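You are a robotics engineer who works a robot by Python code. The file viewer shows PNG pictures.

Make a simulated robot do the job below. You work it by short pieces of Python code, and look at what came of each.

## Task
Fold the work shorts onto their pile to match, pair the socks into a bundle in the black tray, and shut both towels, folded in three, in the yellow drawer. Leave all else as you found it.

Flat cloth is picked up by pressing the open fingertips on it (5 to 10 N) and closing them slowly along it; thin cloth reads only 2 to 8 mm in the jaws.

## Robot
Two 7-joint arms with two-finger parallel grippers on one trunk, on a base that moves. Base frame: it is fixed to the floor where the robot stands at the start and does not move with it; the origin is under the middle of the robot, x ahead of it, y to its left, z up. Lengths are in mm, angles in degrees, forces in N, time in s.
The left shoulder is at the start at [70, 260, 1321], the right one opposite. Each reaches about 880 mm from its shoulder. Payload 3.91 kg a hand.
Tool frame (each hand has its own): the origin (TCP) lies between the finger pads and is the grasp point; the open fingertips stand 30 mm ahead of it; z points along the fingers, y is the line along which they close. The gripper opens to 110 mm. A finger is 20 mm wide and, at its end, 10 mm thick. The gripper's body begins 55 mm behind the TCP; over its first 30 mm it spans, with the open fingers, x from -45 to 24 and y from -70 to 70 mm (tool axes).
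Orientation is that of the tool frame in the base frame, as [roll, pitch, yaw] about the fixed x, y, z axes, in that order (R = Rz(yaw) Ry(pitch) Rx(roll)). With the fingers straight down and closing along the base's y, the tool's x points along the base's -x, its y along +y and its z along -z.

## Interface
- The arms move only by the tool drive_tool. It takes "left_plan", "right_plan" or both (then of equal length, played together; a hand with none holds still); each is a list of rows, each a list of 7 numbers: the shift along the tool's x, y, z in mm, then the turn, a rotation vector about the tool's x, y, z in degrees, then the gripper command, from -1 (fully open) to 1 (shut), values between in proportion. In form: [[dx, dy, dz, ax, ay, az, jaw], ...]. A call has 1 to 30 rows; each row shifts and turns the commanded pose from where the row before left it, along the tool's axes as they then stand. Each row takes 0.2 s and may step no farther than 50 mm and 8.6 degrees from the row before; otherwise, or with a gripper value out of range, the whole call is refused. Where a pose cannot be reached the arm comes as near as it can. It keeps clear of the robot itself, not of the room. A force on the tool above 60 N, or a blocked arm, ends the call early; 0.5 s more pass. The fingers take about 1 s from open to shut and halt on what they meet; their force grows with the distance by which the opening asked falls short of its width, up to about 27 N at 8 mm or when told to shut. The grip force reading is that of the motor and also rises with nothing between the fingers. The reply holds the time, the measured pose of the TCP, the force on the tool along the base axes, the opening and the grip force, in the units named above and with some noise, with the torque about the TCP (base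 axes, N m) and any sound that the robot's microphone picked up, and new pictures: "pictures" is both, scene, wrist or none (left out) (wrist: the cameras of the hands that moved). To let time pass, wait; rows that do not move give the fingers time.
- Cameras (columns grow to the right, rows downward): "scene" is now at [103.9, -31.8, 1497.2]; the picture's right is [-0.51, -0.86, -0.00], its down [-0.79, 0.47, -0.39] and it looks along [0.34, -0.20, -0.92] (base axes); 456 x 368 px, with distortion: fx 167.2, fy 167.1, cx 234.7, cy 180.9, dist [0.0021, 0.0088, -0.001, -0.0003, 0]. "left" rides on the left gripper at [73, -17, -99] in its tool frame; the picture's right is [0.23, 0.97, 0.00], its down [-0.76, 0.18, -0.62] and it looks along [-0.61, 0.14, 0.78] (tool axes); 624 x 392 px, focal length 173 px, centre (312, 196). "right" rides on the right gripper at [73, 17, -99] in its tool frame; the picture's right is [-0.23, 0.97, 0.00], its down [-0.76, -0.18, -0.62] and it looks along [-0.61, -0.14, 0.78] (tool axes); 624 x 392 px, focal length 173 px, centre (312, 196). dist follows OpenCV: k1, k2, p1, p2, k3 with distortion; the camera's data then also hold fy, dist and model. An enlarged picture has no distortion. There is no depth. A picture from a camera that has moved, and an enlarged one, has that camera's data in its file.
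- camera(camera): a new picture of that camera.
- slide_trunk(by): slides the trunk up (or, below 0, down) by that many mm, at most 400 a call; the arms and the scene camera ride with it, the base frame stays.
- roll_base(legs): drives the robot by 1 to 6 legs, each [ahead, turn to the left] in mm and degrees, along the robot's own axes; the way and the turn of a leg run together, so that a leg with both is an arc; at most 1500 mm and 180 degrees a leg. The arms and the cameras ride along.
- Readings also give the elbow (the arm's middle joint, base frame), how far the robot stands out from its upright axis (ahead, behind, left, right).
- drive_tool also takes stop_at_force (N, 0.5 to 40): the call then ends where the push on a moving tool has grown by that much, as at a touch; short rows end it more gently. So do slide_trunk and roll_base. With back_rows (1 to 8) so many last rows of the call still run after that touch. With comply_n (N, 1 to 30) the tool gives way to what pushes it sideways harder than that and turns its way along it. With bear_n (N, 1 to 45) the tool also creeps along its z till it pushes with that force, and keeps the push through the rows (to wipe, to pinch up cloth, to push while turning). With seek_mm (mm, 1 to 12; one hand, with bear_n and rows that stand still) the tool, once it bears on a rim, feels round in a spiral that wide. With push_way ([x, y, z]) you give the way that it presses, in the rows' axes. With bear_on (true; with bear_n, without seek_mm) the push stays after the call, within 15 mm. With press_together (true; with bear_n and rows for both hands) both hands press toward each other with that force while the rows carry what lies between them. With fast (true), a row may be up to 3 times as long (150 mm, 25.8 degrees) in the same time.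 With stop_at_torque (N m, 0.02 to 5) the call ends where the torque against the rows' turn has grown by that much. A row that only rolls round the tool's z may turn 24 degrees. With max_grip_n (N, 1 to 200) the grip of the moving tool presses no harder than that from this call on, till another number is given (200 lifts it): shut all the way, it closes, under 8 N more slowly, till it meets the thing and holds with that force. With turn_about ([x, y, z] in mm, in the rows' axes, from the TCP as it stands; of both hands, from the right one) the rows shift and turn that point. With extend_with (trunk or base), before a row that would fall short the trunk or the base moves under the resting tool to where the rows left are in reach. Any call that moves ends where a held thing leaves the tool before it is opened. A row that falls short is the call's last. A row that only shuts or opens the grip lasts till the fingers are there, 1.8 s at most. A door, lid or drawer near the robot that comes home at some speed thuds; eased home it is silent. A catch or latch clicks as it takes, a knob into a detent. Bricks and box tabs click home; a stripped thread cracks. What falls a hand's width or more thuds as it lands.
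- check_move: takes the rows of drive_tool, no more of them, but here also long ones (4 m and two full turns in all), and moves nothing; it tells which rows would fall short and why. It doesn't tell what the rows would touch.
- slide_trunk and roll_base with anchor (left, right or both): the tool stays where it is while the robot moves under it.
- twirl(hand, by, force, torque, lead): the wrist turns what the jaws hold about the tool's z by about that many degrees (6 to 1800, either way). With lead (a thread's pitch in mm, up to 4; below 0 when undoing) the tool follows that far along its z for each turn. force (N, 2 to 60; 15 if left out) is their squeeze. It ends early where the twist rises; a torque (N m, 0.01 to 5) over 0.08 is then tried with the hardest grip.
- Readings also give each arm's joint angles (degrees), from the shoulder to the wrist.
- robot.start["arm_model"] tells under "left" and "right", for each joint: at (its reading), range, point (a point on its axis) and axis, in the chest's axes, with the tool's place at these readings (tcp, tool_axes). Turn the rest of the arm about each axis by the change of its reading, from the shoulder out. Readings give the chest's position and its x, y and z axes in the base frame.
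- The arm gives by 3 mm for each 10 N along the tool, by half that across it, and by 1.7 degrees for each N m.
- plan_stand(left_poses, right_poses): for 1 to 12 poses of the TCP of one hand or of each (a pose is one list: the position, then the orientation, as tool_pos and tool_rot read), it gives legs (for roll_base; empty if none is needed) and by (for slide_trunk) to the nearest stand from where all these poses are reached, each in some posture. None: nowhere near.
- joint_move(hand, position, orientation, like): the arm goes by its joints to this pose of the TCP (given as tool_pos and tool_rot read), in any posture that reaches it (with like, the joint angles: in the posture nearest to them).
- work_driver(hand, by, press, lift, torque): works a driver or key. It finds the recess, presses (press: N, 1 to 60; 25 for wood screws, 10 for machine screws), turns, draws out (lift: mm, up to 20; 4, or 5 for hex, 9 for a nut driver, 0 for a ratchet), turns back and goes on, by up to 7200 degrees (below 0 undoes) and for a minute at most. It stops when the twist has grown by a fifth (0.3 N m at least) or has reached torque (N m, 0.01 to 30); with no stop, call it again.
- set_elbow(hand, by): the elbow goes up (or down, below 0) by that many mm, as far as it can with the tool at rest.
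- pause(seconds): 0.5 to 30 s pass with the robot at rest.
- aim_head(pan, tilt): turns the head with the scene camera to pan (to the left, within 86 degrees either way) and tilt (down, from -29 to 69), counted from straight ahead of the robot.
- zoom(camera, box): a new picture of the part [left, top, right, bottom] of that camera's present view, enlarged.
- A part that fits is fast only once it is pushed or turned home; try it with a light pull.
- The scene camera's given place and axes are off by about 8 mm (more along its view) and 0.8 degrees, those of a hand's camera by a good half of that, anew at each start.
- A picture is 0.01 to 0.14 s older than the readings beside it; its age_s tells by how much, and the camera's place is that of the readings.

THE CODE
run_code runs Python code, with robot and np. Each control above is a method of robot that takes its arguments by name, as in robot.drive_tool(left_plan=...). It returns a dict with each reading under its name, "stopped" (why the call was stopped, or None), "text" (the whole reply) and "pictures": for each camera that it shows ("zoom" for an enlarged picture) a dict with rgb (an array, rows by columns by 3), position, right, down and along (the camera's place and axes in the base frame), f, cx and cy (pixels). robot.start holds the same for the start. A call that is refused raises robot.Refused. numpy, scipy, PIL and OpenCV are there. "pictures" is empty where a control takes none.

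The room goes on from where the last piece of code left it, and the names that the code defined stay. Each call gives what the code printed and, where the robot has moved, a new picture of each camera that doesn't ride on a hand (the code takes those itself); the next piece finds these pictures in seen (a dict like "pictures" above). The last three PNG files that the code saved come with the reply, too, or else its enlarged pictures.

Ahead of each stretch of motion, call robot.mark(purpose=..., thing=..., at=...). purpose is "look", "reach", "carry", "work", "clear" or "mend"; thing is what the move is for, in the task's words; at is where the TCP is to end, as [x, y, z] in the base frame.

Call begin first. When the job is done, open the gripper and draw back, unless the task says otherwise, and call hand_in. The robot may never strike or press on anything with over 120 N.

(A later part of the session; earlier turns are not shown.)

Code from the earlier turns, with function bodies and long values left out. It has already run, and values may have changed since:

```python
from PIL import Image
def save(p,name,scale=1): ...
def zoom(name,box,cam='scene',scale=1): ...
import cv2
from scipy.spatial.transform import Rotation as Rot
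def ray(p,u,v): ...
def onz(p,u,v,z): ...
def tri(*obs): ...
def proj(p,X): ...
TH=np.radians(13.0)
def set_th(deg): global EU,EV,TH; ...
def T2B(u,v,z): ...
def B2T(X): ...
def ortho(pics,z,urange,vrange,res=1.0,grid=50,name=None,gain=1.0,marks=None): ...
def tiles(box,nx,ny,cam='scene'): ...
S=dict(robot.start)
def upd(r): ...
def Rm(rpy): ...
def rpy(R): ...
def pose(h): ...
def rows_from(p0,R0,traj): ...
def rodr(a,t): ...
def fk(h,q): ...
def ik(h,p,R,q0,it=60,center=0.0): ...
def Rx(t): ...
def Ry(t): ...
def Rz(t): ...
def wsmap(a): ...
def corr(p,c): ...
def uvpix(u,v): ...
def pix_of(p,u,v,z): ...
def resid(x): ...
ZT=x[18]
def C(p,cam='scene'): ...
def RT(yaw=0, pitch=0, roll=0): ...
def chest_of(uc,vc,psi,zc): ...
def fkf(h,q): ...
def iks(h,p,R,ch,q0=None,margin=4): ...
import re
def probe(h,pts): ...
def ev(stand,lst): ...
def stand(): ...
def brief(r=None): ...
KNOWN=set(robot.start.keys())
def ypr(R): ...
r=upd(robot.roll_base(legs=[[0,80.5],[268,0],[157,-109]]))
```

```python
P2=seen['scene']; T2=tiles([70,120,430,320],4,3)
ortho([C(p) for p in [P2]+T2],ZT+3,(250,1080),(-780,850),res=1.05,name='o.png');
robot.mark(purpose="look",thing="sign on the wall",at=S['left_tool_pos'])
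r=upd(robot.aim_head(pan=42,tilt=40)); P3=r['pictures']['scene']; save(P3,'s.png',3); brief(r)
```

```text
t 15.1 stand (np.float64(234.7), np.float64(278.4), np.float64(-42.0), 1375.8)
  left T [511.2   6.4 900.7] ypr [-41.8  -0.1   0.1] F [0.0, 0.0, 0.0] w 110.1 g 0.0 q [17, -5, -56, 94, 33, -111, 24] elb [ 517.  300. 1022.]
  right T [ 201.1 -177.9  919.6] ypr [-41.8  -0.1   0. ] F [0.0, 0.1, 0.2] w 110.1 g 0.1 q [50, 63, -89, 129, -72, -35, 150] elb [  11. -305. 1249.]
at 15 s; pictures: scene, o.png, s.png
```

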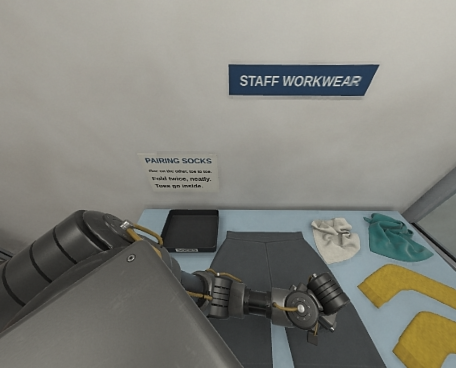

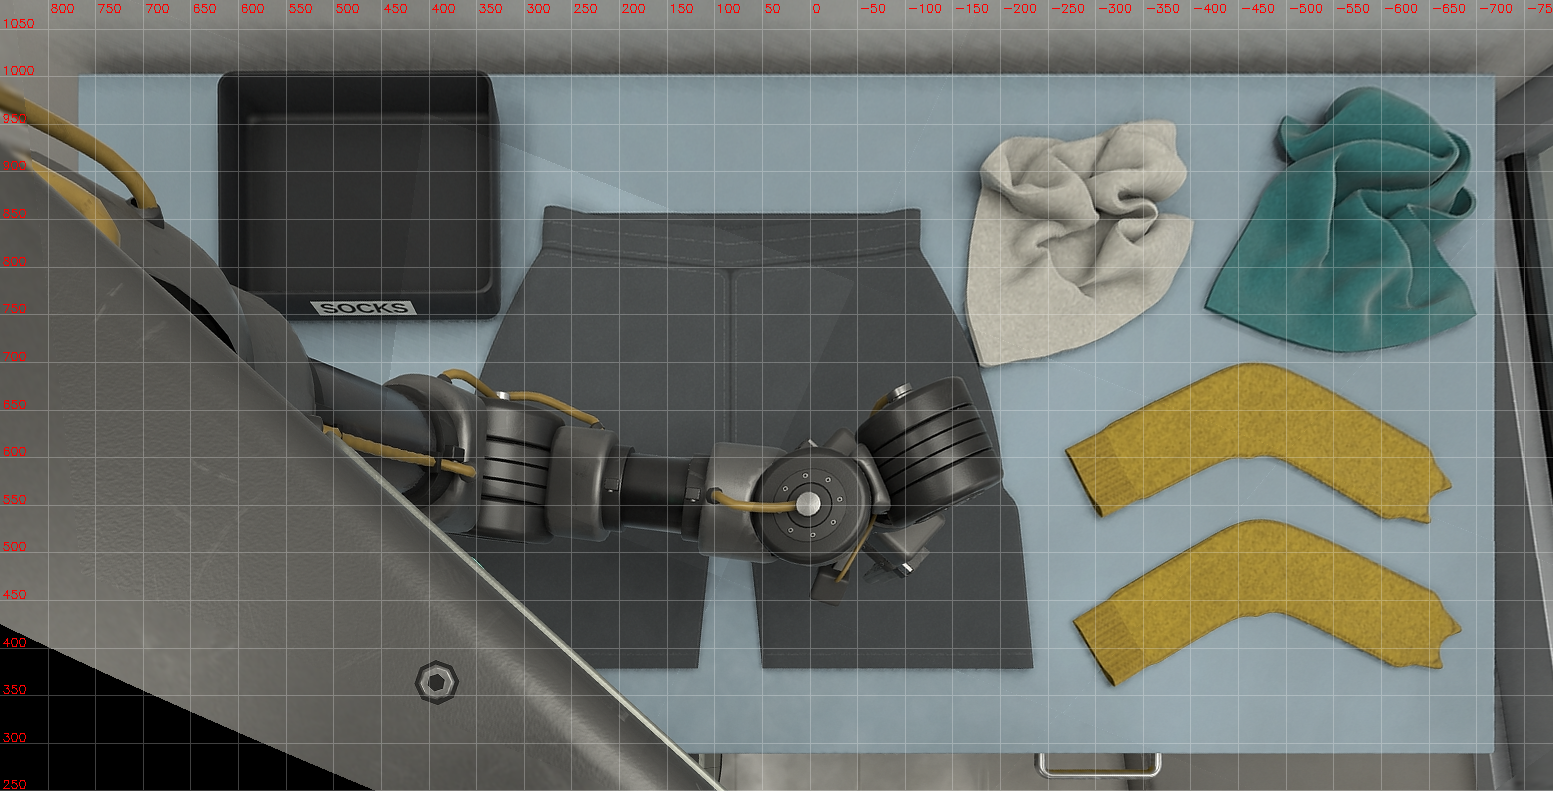

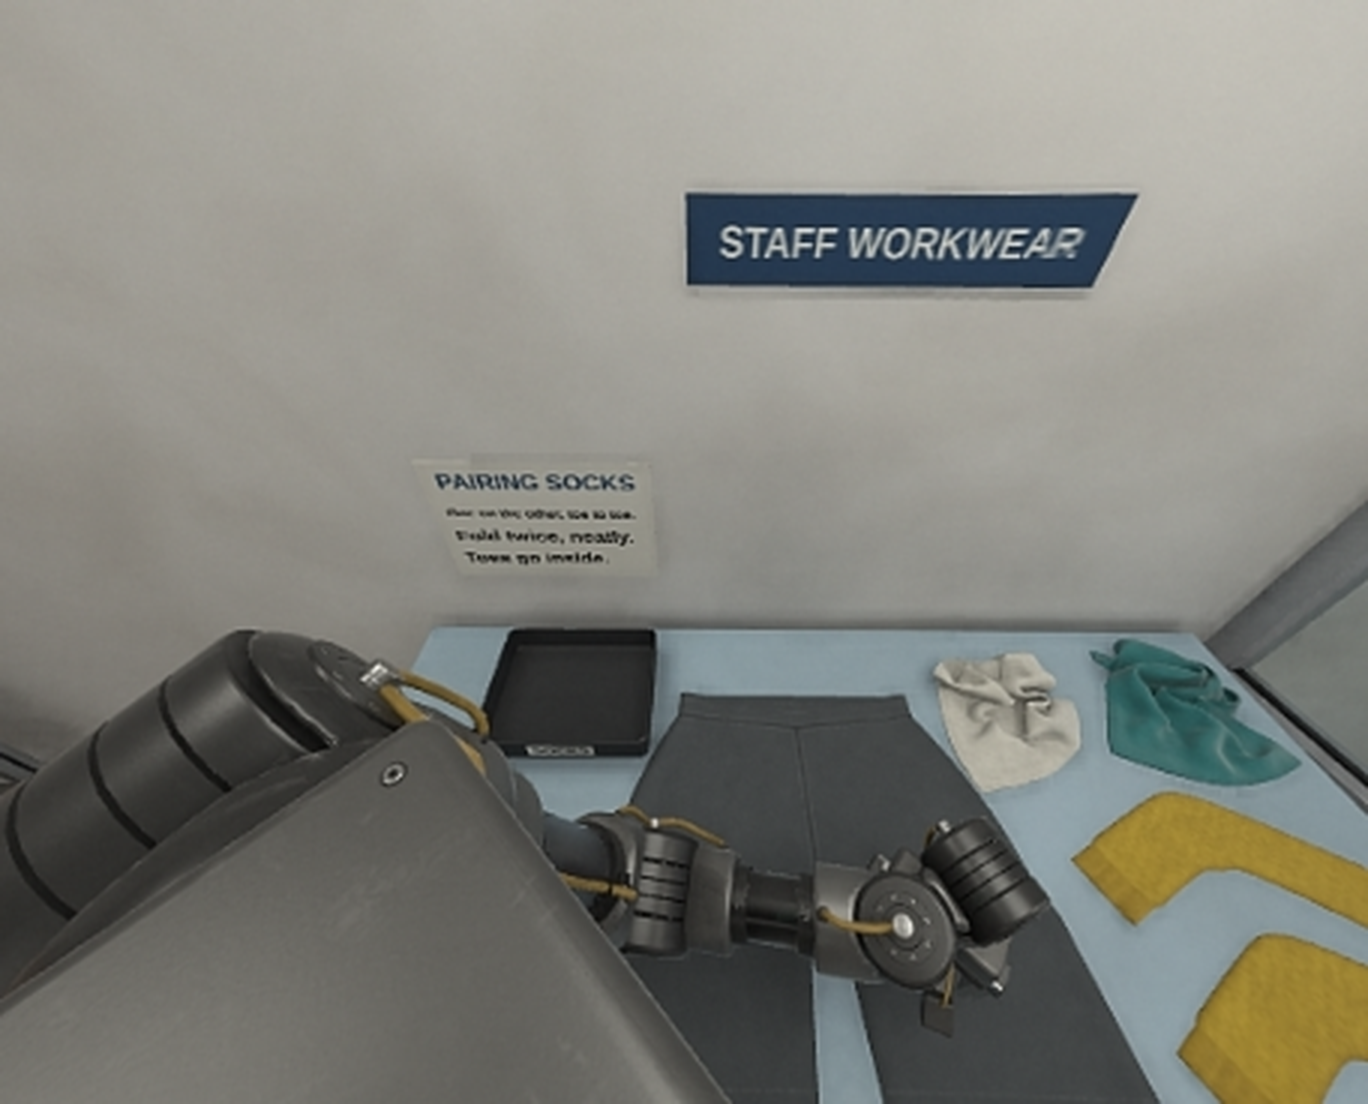

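```python
def cur_chest():
    return np.array(S['chest position'],float),np.array(S['chest axes'],float).T
c,Rc=cur_chest(); print(Rc)
Rd=np.diag([-1.,1,-1])
def RB(x,y,z): return c+Rc@np.array([x,y,z])
for x in (70,110,150,200,260):
    Q=Rc@Rot.from_euler('z',-40,degrees=True).as_matrix()@Rd
    pts=[(RB(300,0,-540),Q),(RB(x,0,-540),Q)]+[(RB(x,-10*i,-540),Q) for i in range(1,25)]
    t=probe('left',pts); m=re.search(r'\(row (\d+): ([^;]*); short by ([\d.]+)',t)
    print(x,((Rc.T@(pts[int(m.group(1))-1][0]-c)).round(),m.group(2),m.group(3)) if m else t)
pts=[(T2B(410,100,900),RT()),(T2B(410,367,870),RT()),(T2B(410,367,832),RT())]
print(probe('right',pts))
```

```text
[[ 8.738e-01  4.862e-01  0.000e+00]
 [-4.862e-01  8.738e-01 -3.000e-04]
 [-1.000e-04  2.000e-04  1.000e+00]]
70 (array([  70., -140., -540.]), "the arm would meet the robot's body", '6.0')
110 (array([ 110., -140., -540.]), "the arm would meet the robot's body", '8.0')
150 (array([ 150., -140., -540.]), "the arm would meet the robot's body", '11.0')
200 (array([ 200., -130., -540.]), "the arm would meet the robot's body", '11.0')
260 (array([ 260., -110., -540.]), "the arm would meet the robot's body", '10.0')
right hand would fall short: row 1, 2, 3 (row 1: joint 7 at its end (1 is at the shoulder); short by 212.0 mm and 25.0 degrees; no clear posture reaches the last pose from here; it does with the tool turned by [25.0, -16.0, 0.0] degrees about the base axes; with extend_with the robot looks for a place from which the rows are in reach)
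at 15 s; pictures: scene
```

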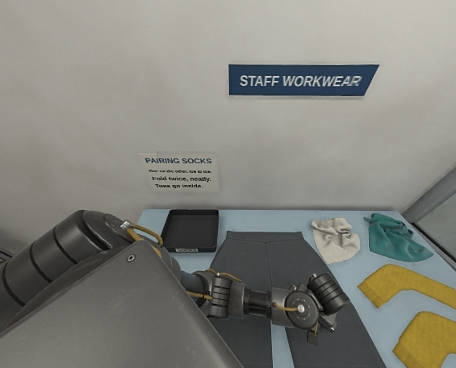

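```python
st=(235,278,-9,1376)
for r_ in ev(st,[('left',(835,250,832),(0,0,0)),('left',(835,228,832),(0,0,0)),('left',(835,185,890),(0,0,0)),('right',(410,367,832),(0,0,0)),('right',(410,367,890),(0,0,0)),('right',(410,255,925),(0,15,0))]): print('  ',r_)
for r_ in ev((235,278,-44,1376),[('left',(835,185,890),(0,0,0)),('right',(410,255,925),(0,15,0)),('left',(835,81,920),(0,0,0)),('right',(410,81,955),(0,20,0)),('right',(410,-50,935),(0,15,0)),('left',(835,-62,845),(0,15,0)),('left',(835,-110,845),(0,25,0)),('right',(410,-177,845),(0,0,10))]): print('  ',r_)
ch=chest_of(*st); q1=iks('right',T2B(410,367,885),RT(),ch)[0]; q0=np.array(S['right_joint angles'])
for s in np.linspace(0,1,9):
    P,Q,E,W5,W6=fkf('right',q0+(q1-q0)*s); print(round(s,2),B2T(ch[1]@P+ch[0]).round(),ypr(ch[1]@Q).round(),P.round())
```

```text
('l', (835, 250, 832), 0, [37, -13, -16, 43, 2, -81, 27], [571, 395, 1100])
   ('l', (835, 228, 832), 0, [40, -15, -17, 36, 2, -78, 30], [580, 380, 1115])
   ('l', (835, 185, 890), 0, [42, -18, -19, 42, 4, -86, 31], [580, 357, 1130])
   ('r', (410, 367, 832), 0, [3, -6, -80, 92, 10, -99, 61], [297, 78, 1004])
   ('r', (410, 367, 890), 0, [3, -8, -79, 101, 4, -109, 66], [301, 85, 1006])
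   ('r', (410, 255, 925), 3, [-5, 7, -64, 126, -37, -111, 89], [240, -4, 998])
   ('l', (835, 185, 890), 0, [15, 6, 4, 91, 18, -107, 22], [588, 360, 1021])
   ('r', (410, 255, 925), 0, [7, -1, -86, 115, -13, -106, 55], [166, 38, 1002])
   ('l', (835, 81, 920), 0, [26, 3, -5, 81, 15, -107, 32], [617, 292, 1051])
   ('r', (410, 81, 955), 0, [-4, 10, -53, 132, -6, -102, 15], [71, 22, 999])
   ('r', (410, -50, 935), 0, [-7, 0, -24, 126, 8, -105, -29], [99, 66, 998])
   ('l', (835, -62, 845), 0, [42, -7, -20, 36, 14, -71, 51], [625, 187, 1120])
   ('l', (835, -110, 845), 4, [51, -9, -40, 18, -2, -55, 80], [629, 149, 1162])
   ('r', (410, -177, 845), 0, [8, -8, 5, 92, -6, -107, -42], [199, 18, 1010])
0.0 [ 453. -124.  920.] [-9. -0. -0.] [ 278. -363. -456.]
0.12 [488. -51. 887.] [-1.  7.  5.] [ 301. -286. -489.]
0.25 [511.  23. 865.] [ 4. 14.  8.] [ 313. -209. -511.]
0.38 [523.  95. 850.] [ 6. 20.  8.] [ 313. -136. -526.]
0.5 [523. 161. 844.] [ 6. 23.  8.] [ 303.  -71. -532.]
0.62 [511. 220. 843.] [ 4. 22.  6.] [ 282.  -14. -533.]
0.75 [487. 273. 849.] [ 2. 18.  4.] [ 250.   34. -527.]
0.88 [453. 321. 862.] [ 0. 11.  2.] [ 209.   77. -514.]
1.0 [410. 367. 885.] [ 0. -0.  0.] [ 159.  115. -491.]
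at 15 s; pictures: none, as the robot has not moved
```

```python
for x in (400,500,560,600,620):
    Q=Rc@Rot.from_euler('z',9,degrees=True).as_matrix()@Rd
    pts=[(RB(x,140,-530),Q)]+[(RB(x,140-10*i,-530),Q) for i in range(1,28)]
    t=probe('left',pts); m=re.search(r'\(row (\d+): ([^;]*); short by ([\d.]+)',t)
    print(x,((Rc.T@(pts[int(m.group(1))-1][0]-c)).round(),m.group(2),m.group(3)) if m else t)
for P in [(835,250),(835,228),(835,185),(410,367),(410,255)]:
    for hd in (-9,-12):
        ch=chest_of(235,278,hd,1376); print(P,hd,(ch[1].T@(T2B(*P,832)-ch[0])).round(),end='  ')
    print()
ch=chest_of(*st)
for tgt,o in (((415,340,915),(0,10,0)),((420,300,930),(0,20,0))):
  q1,ep,er,_,_=iks('right',T2B(*tgt),RT(*o),ch); print(q1.round(),ep,er)
  print([B2T(ch[1]@fkf('right',q0+(q1-q0)*s)[0]+ch[0]).round().tolist() for s in np.linspace(0,1,7)])
```

```text
400 (array([ 400.,  -30., -530.]), "the arm would meet the robot's body", '9.0')
500 (array([ 500.,  -90., -530.]), "the arm would meet the robot's body", '9.0')
560 (array([ 560.,   10., -530.]), "the arm would meet the robot's body", '8.0')
600 (array([ 600.,  -10., -530.]), "the arm would meet the robot's body", '10.0')
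620 (array([ 620.,    0., -530.]), 'the arm is stretched', '11.0')
(835, 250) -9 [ 597.   66. -544.]  (835, 250) -12 [ 593.   97. -544.]  
(835, 228) -9 [ 600.   44. -544.]  (835, 228) -12 [ 597.   76. -544.]  
(835, 185) -9 [ 607.    2. -544.]  (835, 185) -12 [ 606.   34. -544.]  
(410, 367) -9 [ 159.  115. -544.]  (410, 367) -12 [ 153.  123. -544.]  
(410, 255) -9 [ 176.    5. -544.]  (410, 255) -12 [ 176.   14. -544.]  
[   2.   -3.  -75.  111.  -22. -111.   86.] 0.15657684422944476 1.5617087853895197
[[453.0, -124.0, 920.0], [485.0, -36.0, 883.0], [499.0, 57.0, 862.0], [497.0, 145.0, 857.0], [481.0, 222.0, 865.0], [453.0, 287.0, 884.0], [415.0, 340.0, 915.0]]
[  21.    4.  -99.  121.   -0. -111.   91.] 0.12359189860207793 2.6556250016956686
[[453.0, -124.0, 920.0], [486.0, -36.0, 891.0], [503.0, 50.0, 878.0], [504.0, 129.0, 878.0], [490.0, 197.0, 888.0], [462.0, 253.0, 905.0], [420.0, 300.0, 930.0]]
at 15 s; pictures: scene
```

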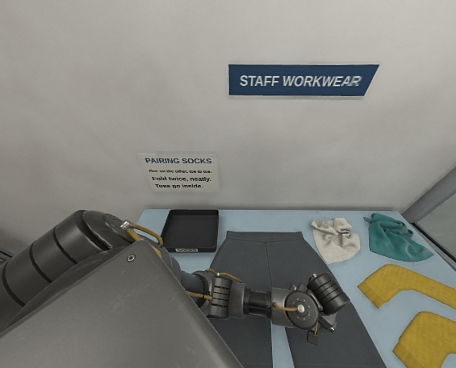

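```python
robot.mark(purpose="reach",thing="work shorts",at=T2B(410,367,832).tolist())
r=upd(robot.roll_base(legs=[[0,32]])); brief(r)
from scipy.interpolate import PchipInterpolator
def jaw_of(w): return 1-2*w/110.
JAW={'left':110.,'right':110.}
def state(h):
    p,R=pose(h); return np.r_[B2T(p),ypr(R),JAW[h]]
def ease(n,kind='both'):
    t=np.linspace(0,1,n+1)[1:]
    if kind=='lin' or n<4: return t
    tt=np.linspace(0,1,401); a=min(0.3,3.0/n); v=np.ones_like(tt)
    if kind in('both','in'): v=np.minimum(v,0.15+tt/a)
    if kind in('both','out'): v=np.minimum(v,0.15+(1-tt)/a)
    s=np.r_[0,np.cumsum((v[1:]+v[:-1])/2)]; return np.interp(t,tt,s/s[-1])
def mk(keys,step=40,rstep=7,n=None,kind='both',knots=None):
    # keys: {hand:[(u,v,z,yaw,pitch,roll,width),...]}; starts from the present pose
    K={}
    for h,k in keys.items():
        s0=state(h); k=np.array(k,float); s0[3]+=360*np.round((k[0,3]-s0[3])/360); K[h]=np.vstack([s0,k])
    if knots is None:
        seg=np.max([np.maximum(np.linalg.norm(np.diff(k[:,:3],axis=0),axis=1)/step,np.linalg.norm(np.diff(k[:,3:6],axis=0),axis=1)/rstep) for k in K.values()],0)
        seg=np.maximum(seg,0.5); knots=np.r_[0,np.cumsum(seg)]
    knots=np.array(knots,float); F={h:PchipInterpolator(knots/knots[-1],k) for h,k in K.items()}
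    m=n or 1
    while True:
        s=ease(m,kind); out={}; ok=True
        for h in K:
            X=F[h](s); p,R=pose(h); rows=rows_from(p,R,[(T2B(*x[:3]),RT(*x[3:6]),jaw_of(x[6])) for x in X]); out[h+'_plan']=rows; a=np.array(rows)
            if np.linalg.norm(a[:,:3],axis=1).max()>min(49,step*1.15) or np.linalg.norm(a[:,3:6],axis=1).max()>min(8.5,rstep*1.15): ok=False
        if ok: return out
        m+=1
def chk(pl):
    n=len(next(iter(pl.values())))
    if n<=30: q=pl
    else:
        q={}; idx=np.unique(np.round(np.linspace(0,n,31)).astype(int))[1:]-1
        for k,rows in pl.items():
            p,R=pose(k[:-5]); p0,R0=p,R; tr=[]
            for r_ in rows:
                p=p+R@np.array(r_[:3]); R=R@Rot.from_rotvec(r_[3:6],degrees=True).as_matrix(); tr.append((p,R,r_[6]))
            q[k]=rows_from(p0,R0,[tr[i] for i in idx])
    t=robot.check_move(**q)['text']; print(n,'rows:',t[:700]); return 'fall short' not in t
def run(pl,quiet=False,**kw):
    n=len(next(iter(pl.values()))); r=None
    for i in range(0,n,30):
        r=upd(robot.drive_tool(**{k:v[i:i+30] for k,v in pl.items()},**kw))
        for k,v in pl.items(): JAW[k[:-5]]=(1-v[min(i+29,n-1)][6])*55
        if r.get('stopped'): break
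    if not quiet: brief(r)
    return r
def go(keys,check=True,dk={},**kw):
    pl=mk(keys,**kw)
    if check and not chk(pl): print('NOT MOVED'); return None
    return run(pl,**dk)
r=go({'left':[(800,245,890,-5,0,0,60),(835,250,868,0,0,0,44)]})
```

```text
t 17.2 stand (np.float64(237.5), np.float64(280.6), np.float64(-9.9), 1375.8)
  left T [612.9 193.4 900.8] ypr [-9.9 -0.   0.1] F [-0.3, -0.2, 0.0] w 110.1 g 0.2 q [17, -5, -56, 95, 33, -111, 24] elb [ 463.  446. 1022.]
  right T [ 446.9 -127.4  919.4] ypr [-9.9 -0.1  0. ] F [0.0, 0.5, 0.2] w 110.1 g 0.0 q [50, 63, -89, 129, -72, -36, 150] elb [ 354. -336. 1249.]
7 rows: every row is in reach
  * left joints allow a turn about the tool's z of [340.0, -30.0]
t 19.1 stand (np.float64(237.6), np.float64(280.6), np.float64(-9.9), 1375.8)
  left T [835.2 250.  867.2] ypr [-0.1 -0.1  0. ] F [-0.4, 0.0, -0.3] w 43.8 g 0.0 q [35, -14, -18, 51, 26, -89, 7] elb [ 563.  384. 1094.]
  right T [ 447.3 -127.2  919.6] ypr [-9.9 -0.   0. ] F [-0.1, 0.4, 0.1] w 110.1 g 0.1 q [50, 63, -89, 129, -72, -36, 150] elb [ 353. -336. 1249.]
at 19 s; pictures: scene
```

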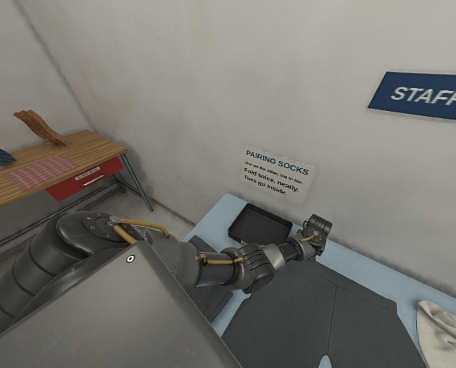

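```python
p=zoom('other',[0,100,150,230],scale=2.2)
p=zoom('pile2',[170,215,270,330],scale=2)
pl=robot.camera(camera='left')['pictures']['left']; save(pl,'l.png',2)
```

```text
at 19 s; pictures: other.png, pile2.png, l.png
```

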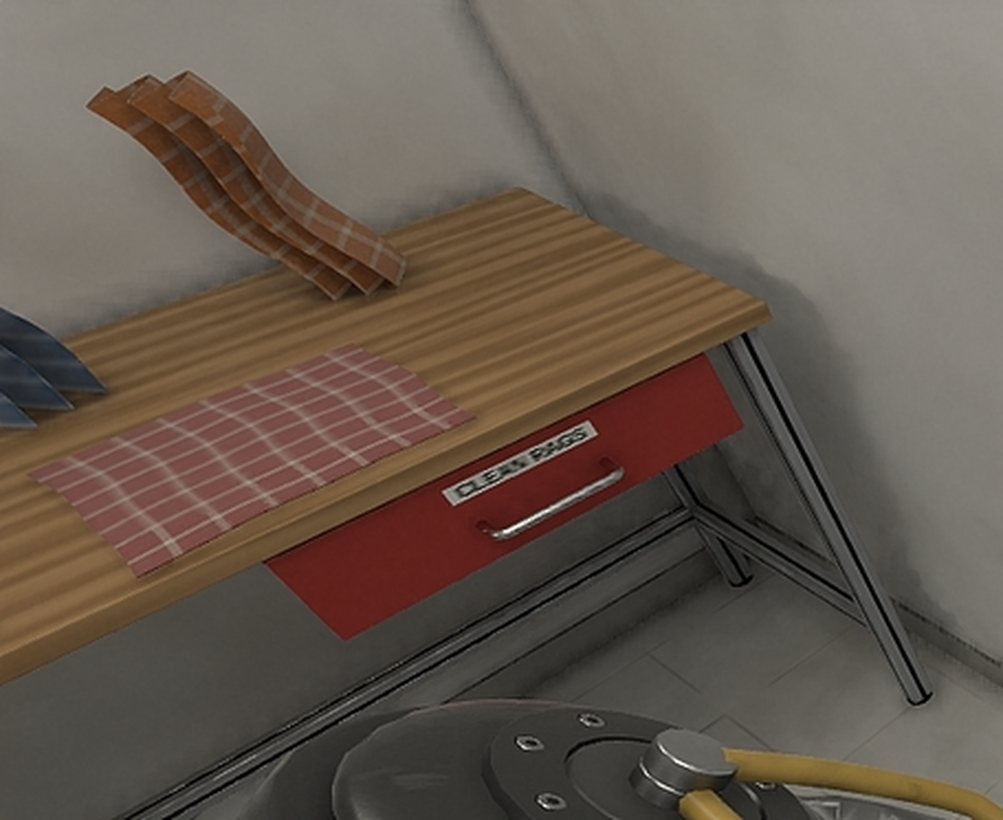

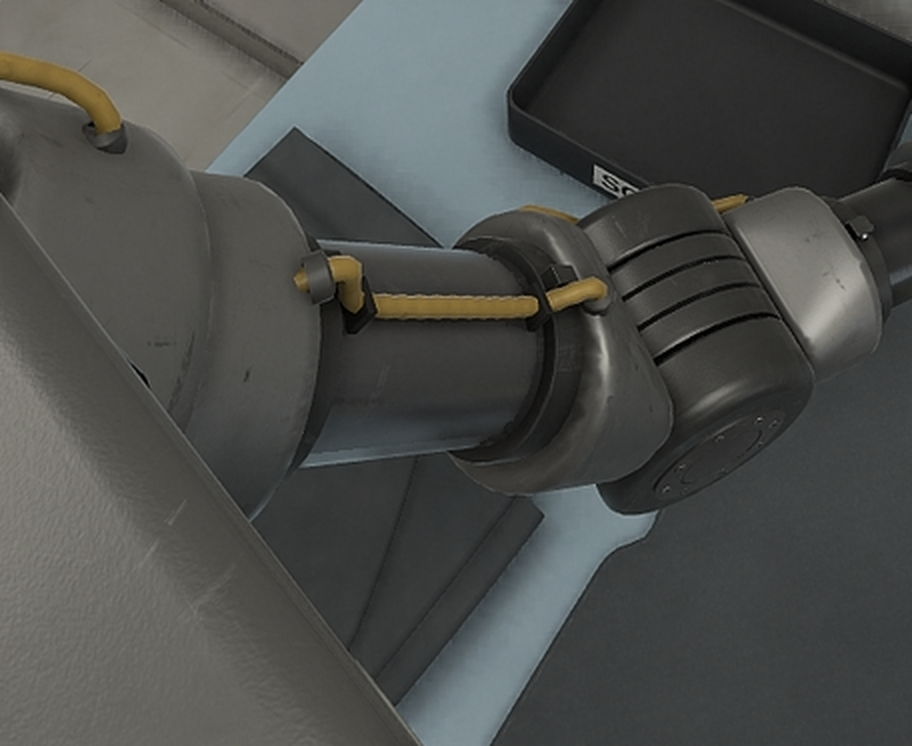

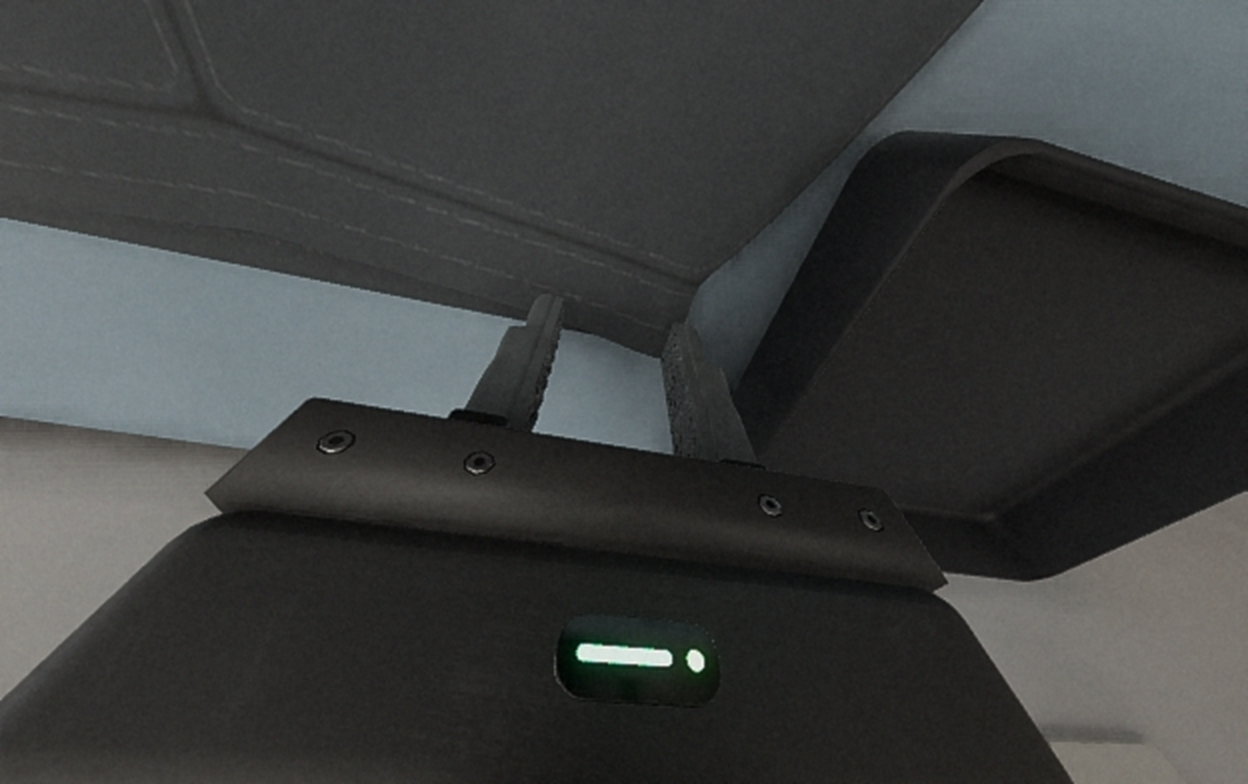

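```python
def jm(h,P,o,like=None):
    ch=cur_chest(); q,ep,er,Q,_=iks(h,T2B(*P),RT(*o),ch,q0=like); print('like',q.round(),round(ep,1),round(er,1))
    r=upd(robot.joint_move(hand=h,position=T2B(*P).tolist(),orientation=rpy(RT(*o)).tolist(),like=q.tolist())); brief(r); return r
r=jm('right',(420,290,925),(0,20,0),like=np.array([5,4,-75,118,-15,-105,80.]))
r=upd(robot.aim_head(pan=-5,tilt=62))
pl_=mk({'right':[(412,350,880,0,4,0,60),(410,365,862,0,0,0,44)]}); chk(pl_)
```

```text
like [   9.    5.  -83.  121.  -25. -111.   97.] 0.1 2.0
t 21.8 stand (np.float64(237.6), np.float64(280.6), np.float64(-9.9), 1375.5)
  left T [835.4 249.7 867. ] ypr [-0.1 -0.1  0. ] F [-0.4, -0.1, 0.2] w 43.8 g 0.2 q [35, -14, -18, 52, 26, -89, 7] elb [ 563.  384. 1094.]
  right T [420.3 290.  924.9] ypr [-0.3 20.1  0. ] F [0.3, 0.2, 0.3] w 110.1 g 0.0 q [9, 4, -84, 120, -25, -113, 97] elb [ 326.    4. 1002.]
3 rows: every row is in reach
at 23 s; pictures: scene
```

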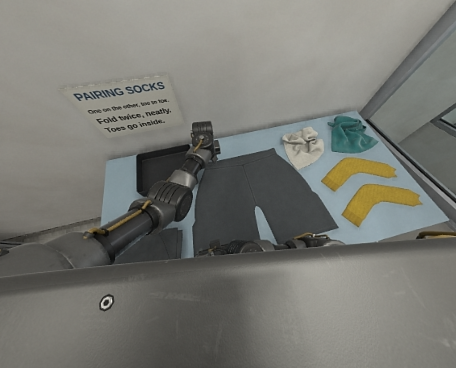

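```python
PR1=robot.camera(camera='right')['pictures']['right']; save(PR1,'r.png',2)
ZR1=zoom('zr1',[380,40,624,240],cam='right',scale=1.8)
PL1=pl
r=go({'right':[(412,350,880,0,4,0,60),(410,365,862,0,0,0,44)]},step=30,rstep=5)
PR2=robot.camera(camera='right')['pictures']['right']
a=ortho([C(PR2,'right')],ZT+3,(280,520),(150,560),res=0.6,grid=20,gain=1.3); b=ortho([C(PL1,'left')],ZT+3,(700,940),(50,460),res=0.6,grid=20,gain=1.5)
Image.fromarray(np.vstack([b,a])).save('o.png')
```

```text
5 rows: every row is in reach
  * right joints allow a turn about the tool's z of [70.0, 0.0]
t 25.3 stand (np.float64(237.6), np.float64(280.6), np.float64(-9.9), 1375.7)
  left T [835.4 249.8 867.1] ypr [-0.1 -0.1  0. ] F [0.1, -0.2, 0.4] w 43.8 g 0.1 q [35, -14, -18, 51, 26, -89, 7] elb [ 563.  384. 1094.]
  right T [409.3 364.5 862.2] ypr [0.1 0.2 0. ] F [0.2, -0.1, 0.2] w 44.1 g 0.0 q [1, -7, -77, 98, -1, -105, 68] elb [ 289.   82. 1004.]
at 25 s; pictures: scene, r.png, zr1.png, o.png
```

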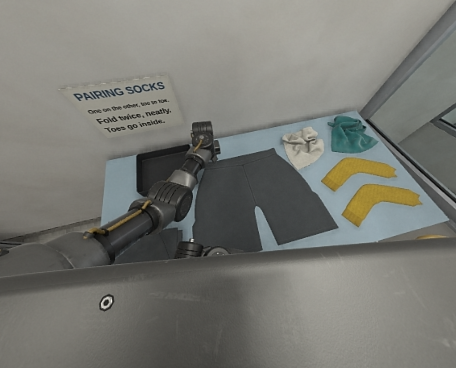

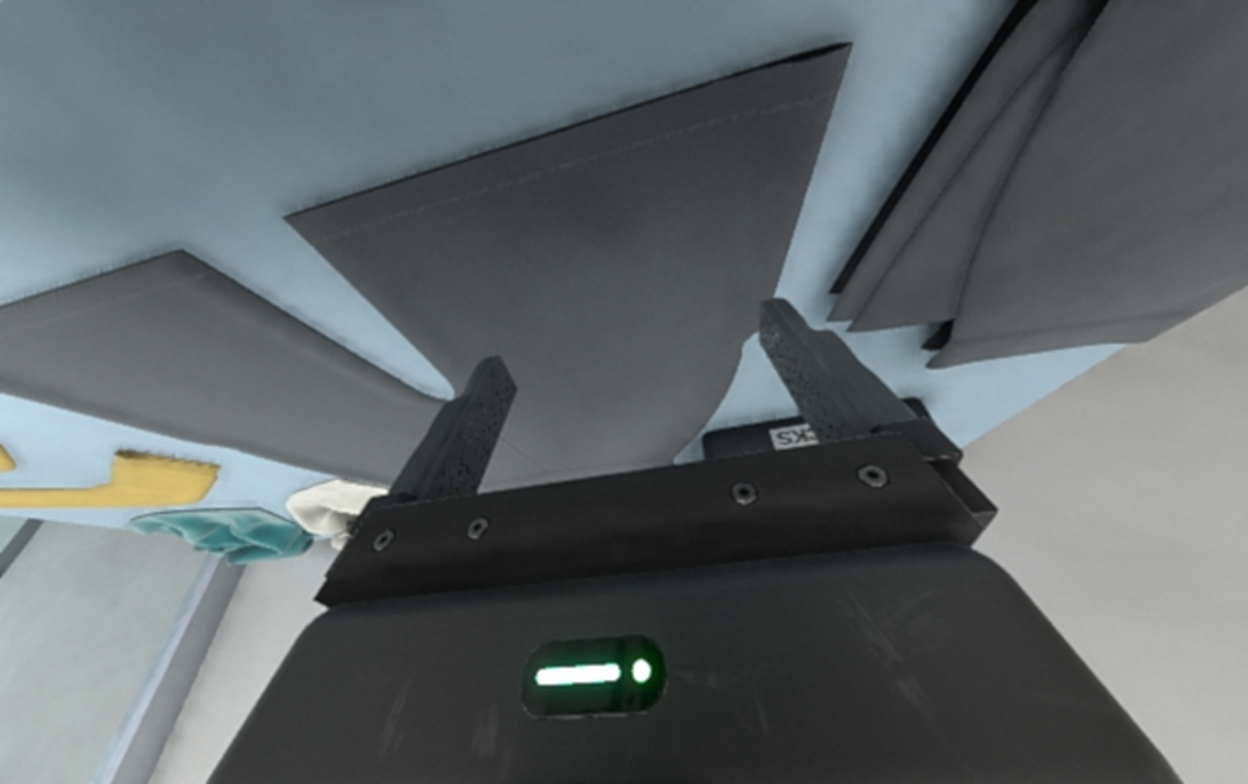

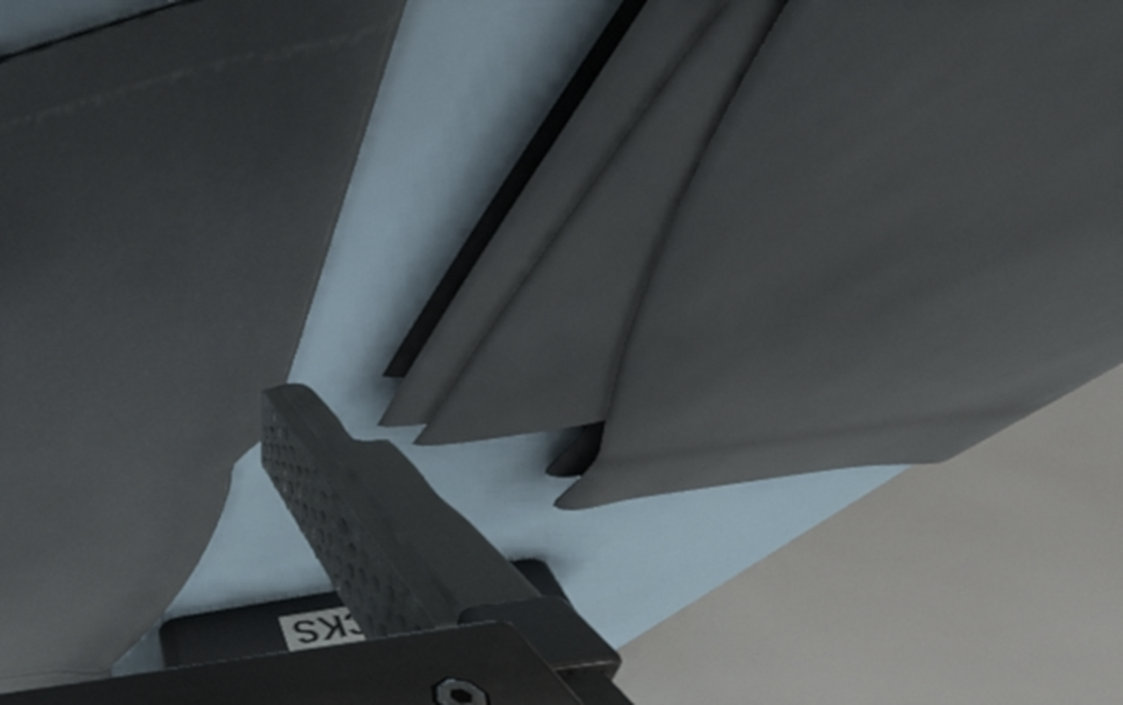

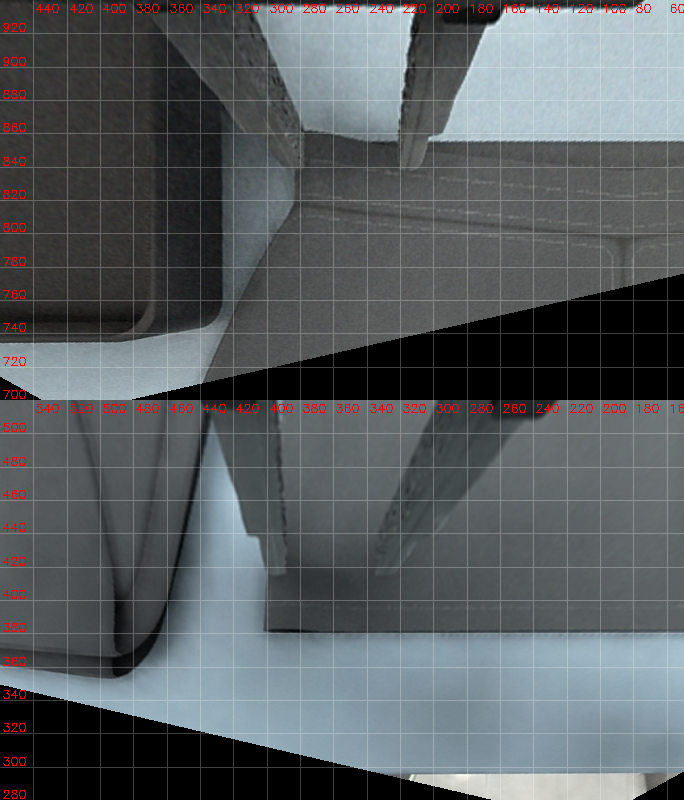

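```python
r=go({'left':[(835,251,841,0,0,0,44)],'right':[(408,367,841,0,0,0,44)]},step=12,check=False)
def still(h,n,w=None): return [[0,0,0,0,0,0,jaw_of(JAW[h] if w is None else w)] for _ in range(n)]
r=run({'left_plan':still('left',5),'right_plan':still('right',5)},bear_n=7)
print(r['text'][-400:])
```

```text
* left joints allow a turn about the tool's z of [270.0, -20.0]
  * right joints allow a turn about the tool's z of [50.0, 0.0]
t 26.2 stand (np.float64(237.6), np.float64(280.6), np.float64(-9.9), 1375.7)
  left T [834.7 251.3 841.6] ypr [-0.1 -0.1  0. ] F [-0.1, -0.1, 0.3] w 43.8 g 0.0 q [36, -15, -15, 46, 23, -83, 7] elb [ 565.  379. 1098.]
  right T [408.2 367.6 840.8] ypr [ 0.1 -0.3  0.1] F [0.0, 0.1, 0.3] w 44.1 g 0.0 q [1, -7, -76, 94, -1, -101, 68] elb [ 287.   82. 1004.]
  * left_mean force [-0.58, 0.4, 2.12]
  * right_mean force [0.42, -0.03, 1.83]
  * left joints allow a turn about the tool's z of [260.0, -20.0]
  * right joints allow a turn about the tool's z of [50.0, -10.0]
t 27.5 stand (np.float64(237.6), np.float64(280.6), np.float64(-9.9), 1376.0)
  left T [835.3 250.8 833.2] ypr [-0.2 -0.   0. ] F [-2.2, 1.6, 7.4] w 43.8 g 0.1 q [36, -15, -14, 42, 22, -80, 8] elb [ 568.  377. 1102.]
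  right T [408.1 367.3 832.2] ypr [ 0.1 -0.2  0. ] F [1.4, -1.1, 8.8] w 44.1 g 0.5 q [1, -7, -76, 92, -1, -99, 68] elb [ 288.   82. 1004.]
 allow a turn about the tool's z of: [260.0, -20.0]
right joints allow a turn about the tool's z of: [50.0, -10.0]
trunk travel left (down, up): [-886.0, 54.0]
robot x, y, heading: [170.2, 325.9, 2.8]
stands out: [640.0, 280.0, 330.0, 320.0]
chest position: [167.9, 322.9, 1376.0]
chest axes: [[0.9988, 0.0489, 0.0009], [-0.0489, 0.9988, 0.0003], [-0.0009, -0.0003, 1.0]]
head pan, tilt: [-5.1, 62.0]
at 28 s; pictures: scene
```

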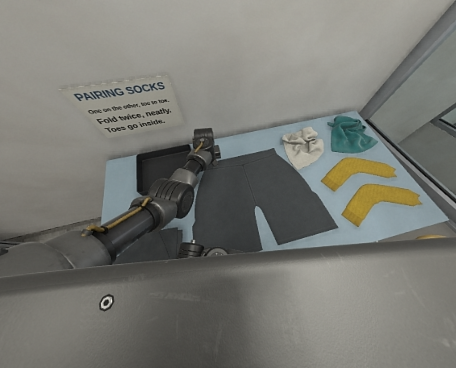

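```python
def close_rows(w0,side,n=7,hold=2):
    # side: +1 / -1: the hand shifts along tool y so that the finger on that side stays put; 0: no shift
    ws=np.linspace(w0,0,n+1); rows=[[0,side*(ws[i]-ws[i+1])/2*0.9,0,0,0,0,jaw_of(ws[i+1])] for i in range(n)]
    return [[float(x) for x in r_] for r_ in rows]+[[0,0,0,0,0,0,1.0] for _ in range(hold)]
r=run({'left_plan':close_rows(44,-1),'right_plan':close_rows(44,-1)},bear_n=7)
def wr(scale=1.5,box=None,gain=1.3,hands=('left','right')):
    ims=[]
    for h in hands:
        p=robot.camera(camera=h)['pictures'][h] if box is None else robot.zoom(camera=h,box=box)['pictures']['zoom']
        W[h]=p; a=np.clip(np.asarray(p['rgb']).astype(float)*gain,0,255).astype(np.uint8)
        ims.append(cv2.resize(a,None,fx=scale,fy=scale,interpolation=cv2.INTER_CUBIC))
    Image.fromarray(np.hstack(ims)).save('w.png')
W={}
wr(1.3,[200,70,424,250])
```

```text
* left_mean force [-1.59, 2.04, 6.69]
  * right_mean force [1.24, 1.97, 7.07]
  * left joints allow a turn about the tool's z of [250.0, 0.0]
  * right joints allow a turn about the tool's z of [140.0, -80.0]
t 29.5 stand (np.float64(237.6), np.float64(280.6), np.float64(-9.9), 1375.8)
  left T [835.1 231.7 833.5] ypr [0.1 0.2 0.3] F [-1.7, 2.2, 7.1] w 8.7 g 25.6 q [39, -17, -14, 37, 22, -78, 10] elb [ 574.  364. 1114.]
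  right T [408.4 349.4 832.6] ypr [0.1 0.2 0.2] F [1.6, 1.9, 7.2] w 7.8 g 5.8 q [1, -4, -76, 96, -1, -100, 67] elb [ 283.   64. 1001.]
at 30 s; pictures: scene, w.png
```

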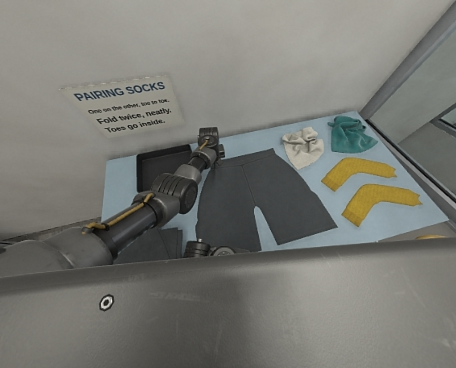

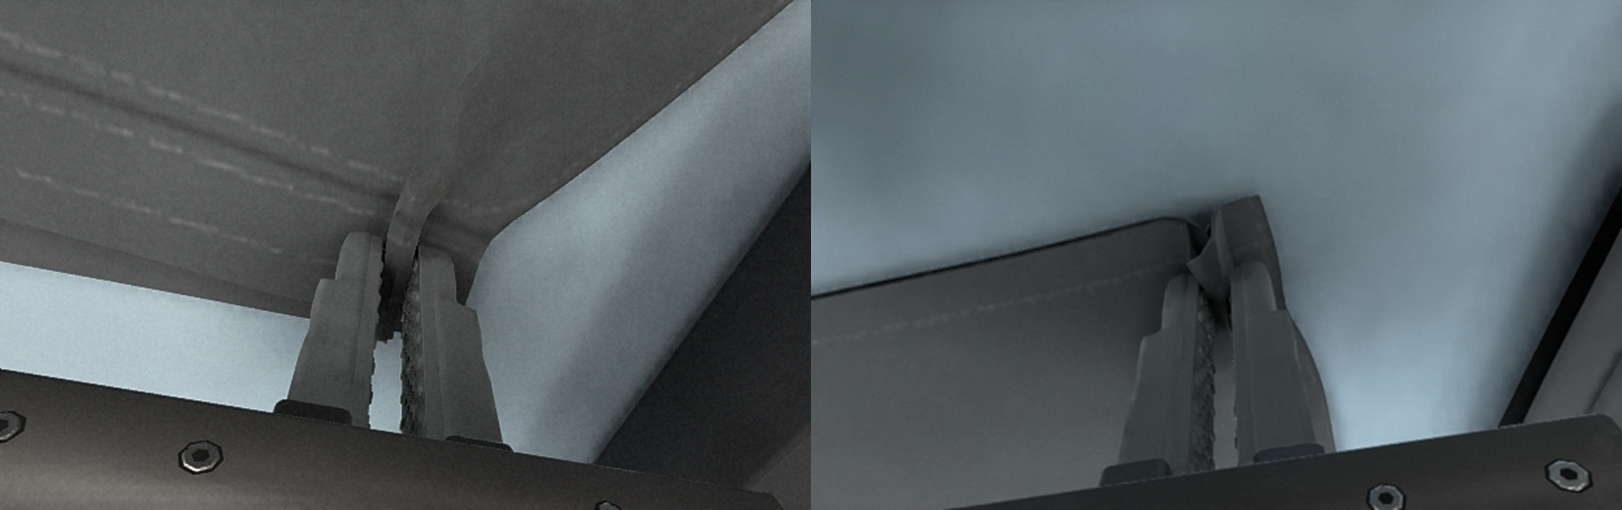

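```python
robot.mark(purpose="work",thing="work shorts: fold left half onto right half",at=T2B(410,-177,850).tolist())
r=go({'left':[(835,229,850,0,0,0,0),(835,207,882,0,3,0,0)],'right':[(408,342,862,0,2,0,0),(408,265,922,0,16,0,0)]},step=22,rstep=5)
wr(1.3)
```

```text
7 rows: every row is in reach
STOPPED: stopped in row 5 (right hand): the arm was blocked; the commanded pose is now the measured one
  * left joints allow a turn about the tool's z of [270.0, 0.0]
  * right joints allow a turn about the tool's z of [120.0, -50.0]
  * the left upper arm leant on something, up to 56 N 
  * hardest press of base, trunk or arm so far 51 N
  * stops so far 1
  * stopped in row 5 (right hand) the arm was blocked; the commanded pose is now the measured one
t 31.0 stand (np.float64(237.6), np.float64(280.6), np.float64(-9.9), 1375.7)
  left T [836.  225.3 859.8] ypr [ 0.1  0.2 -0.1] F [-0.9, -0.4, -0.3] w 8.7 g 25.3 q [38, -17, -17, 44, 25, -84, 9] elb [ 570.  364. 1110.]
  right T [408.5 322.4 885.2] ypr [0.2 4.9 0. ] F [0.5, 0.3, 0.0] w 3.3 g 27.2 q [4, 0, -80, 109, -2, -108, 72] elb [298.  35. 999.]
at 31 s; hardest press of base, trunk or arm so far: 51 N; pictures: scene, w.png
```

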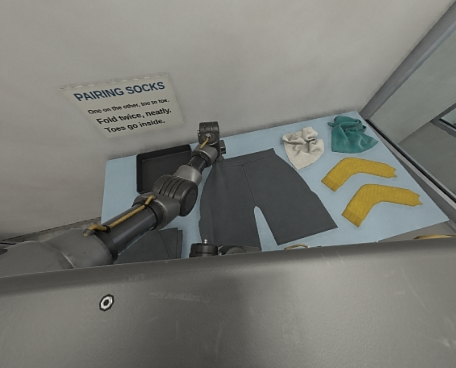

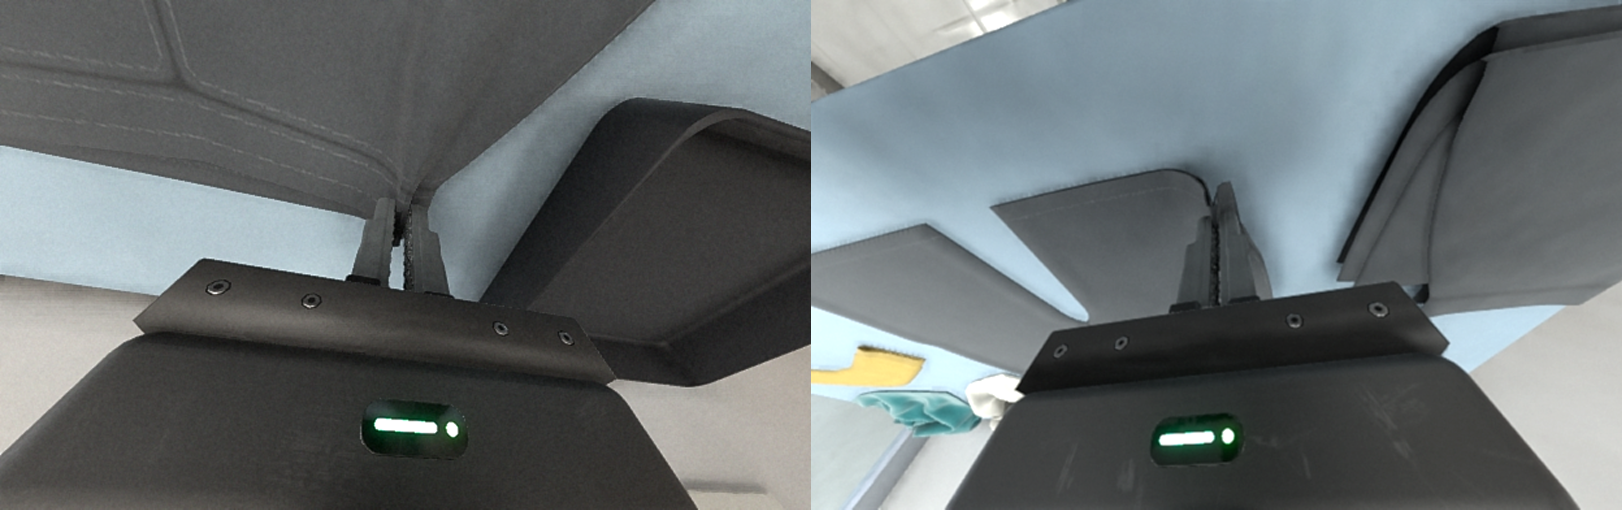

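```python
p=zoom('arms',[40,150,260,290],scale=2.4)
c,Rc=cur_chest()
for h in ('left','right'):
    P,Q,E,W5,W6=fkf(h,np.array(S[h+'_joint angles'])); print(h,S[h+'_joint angles'],'E',E.round(),'W5',W5.round(),'W6',W6.round())
for z in (1080,1120,1160): print(z,(Rc.T@(onz(C(seen['scene']),198,243,z)-c)).round())
```

```text
left [37.8, -16.8, -16.7, 43.9, 24.8, -84.0, 8.8] E [ 314.  142. -266.] W5 [ 522.   50. -318.] W6 [ 600.   51. -326.]
right [4.2, -0.2, -80.2, 109.0, -1.8, -108.2, 71.9] E [ 103. -228. -376.] W5 [ 138.   -2. -327.] W6 [ 147.   71. -300.]
1080 [ 185.   81. -296.]
1120 [ 180.   73. -256.]
1160 [ 175.   65. -216.]
at 31 s; hardest press of base, trunk or arm so far: 51 N; pictures: arms.png
```

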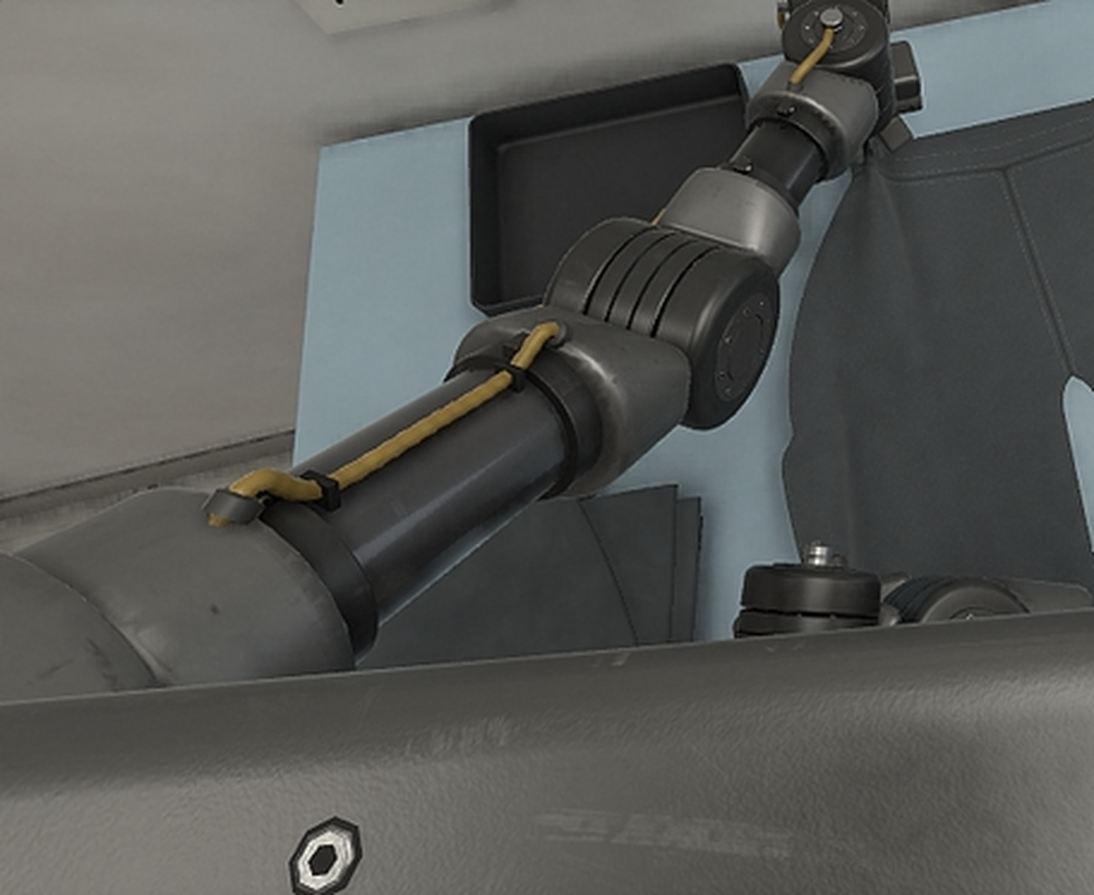

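```python
robot.mark(purpose="mend",thing="work shorts: free the left upper arm from the chest",at=S['left_tool_pos'])
r=upd(robot.roll_base(legs=[[0,-13]],anchor='both')); brief(r)
```

```text
* the left upper arm leant on something, up to 19 N 
  * hardest press of base, trunk or arm so far 51 N
  * stops so far 1
t 33.7 stand (np.float64(234.3), np.float64(281.2), np.float64(-22.9), 1375.7)
  left T [836.4 226.3 860.5] ypr [ 0.1  0.3 -0.3] F [-1.0, 0.0, -0.1] w 8.7 g 25.8 q [28, -5, -14, 66, 31, -95, 7] elb [ 572.  378. 1057.]
  right T [408.6 323.3 884.3] ypr [0.2 5.1 0. ] F [0.6, 0.1, -0.1] w 3.3 g 27.1 q [4, -4, -82, 104, -6, -107, 65] elb [ 249.   57. 1002.]
at 34 s; hardest press of base, trunk or arm so far: 51 N; pictures: scene
```

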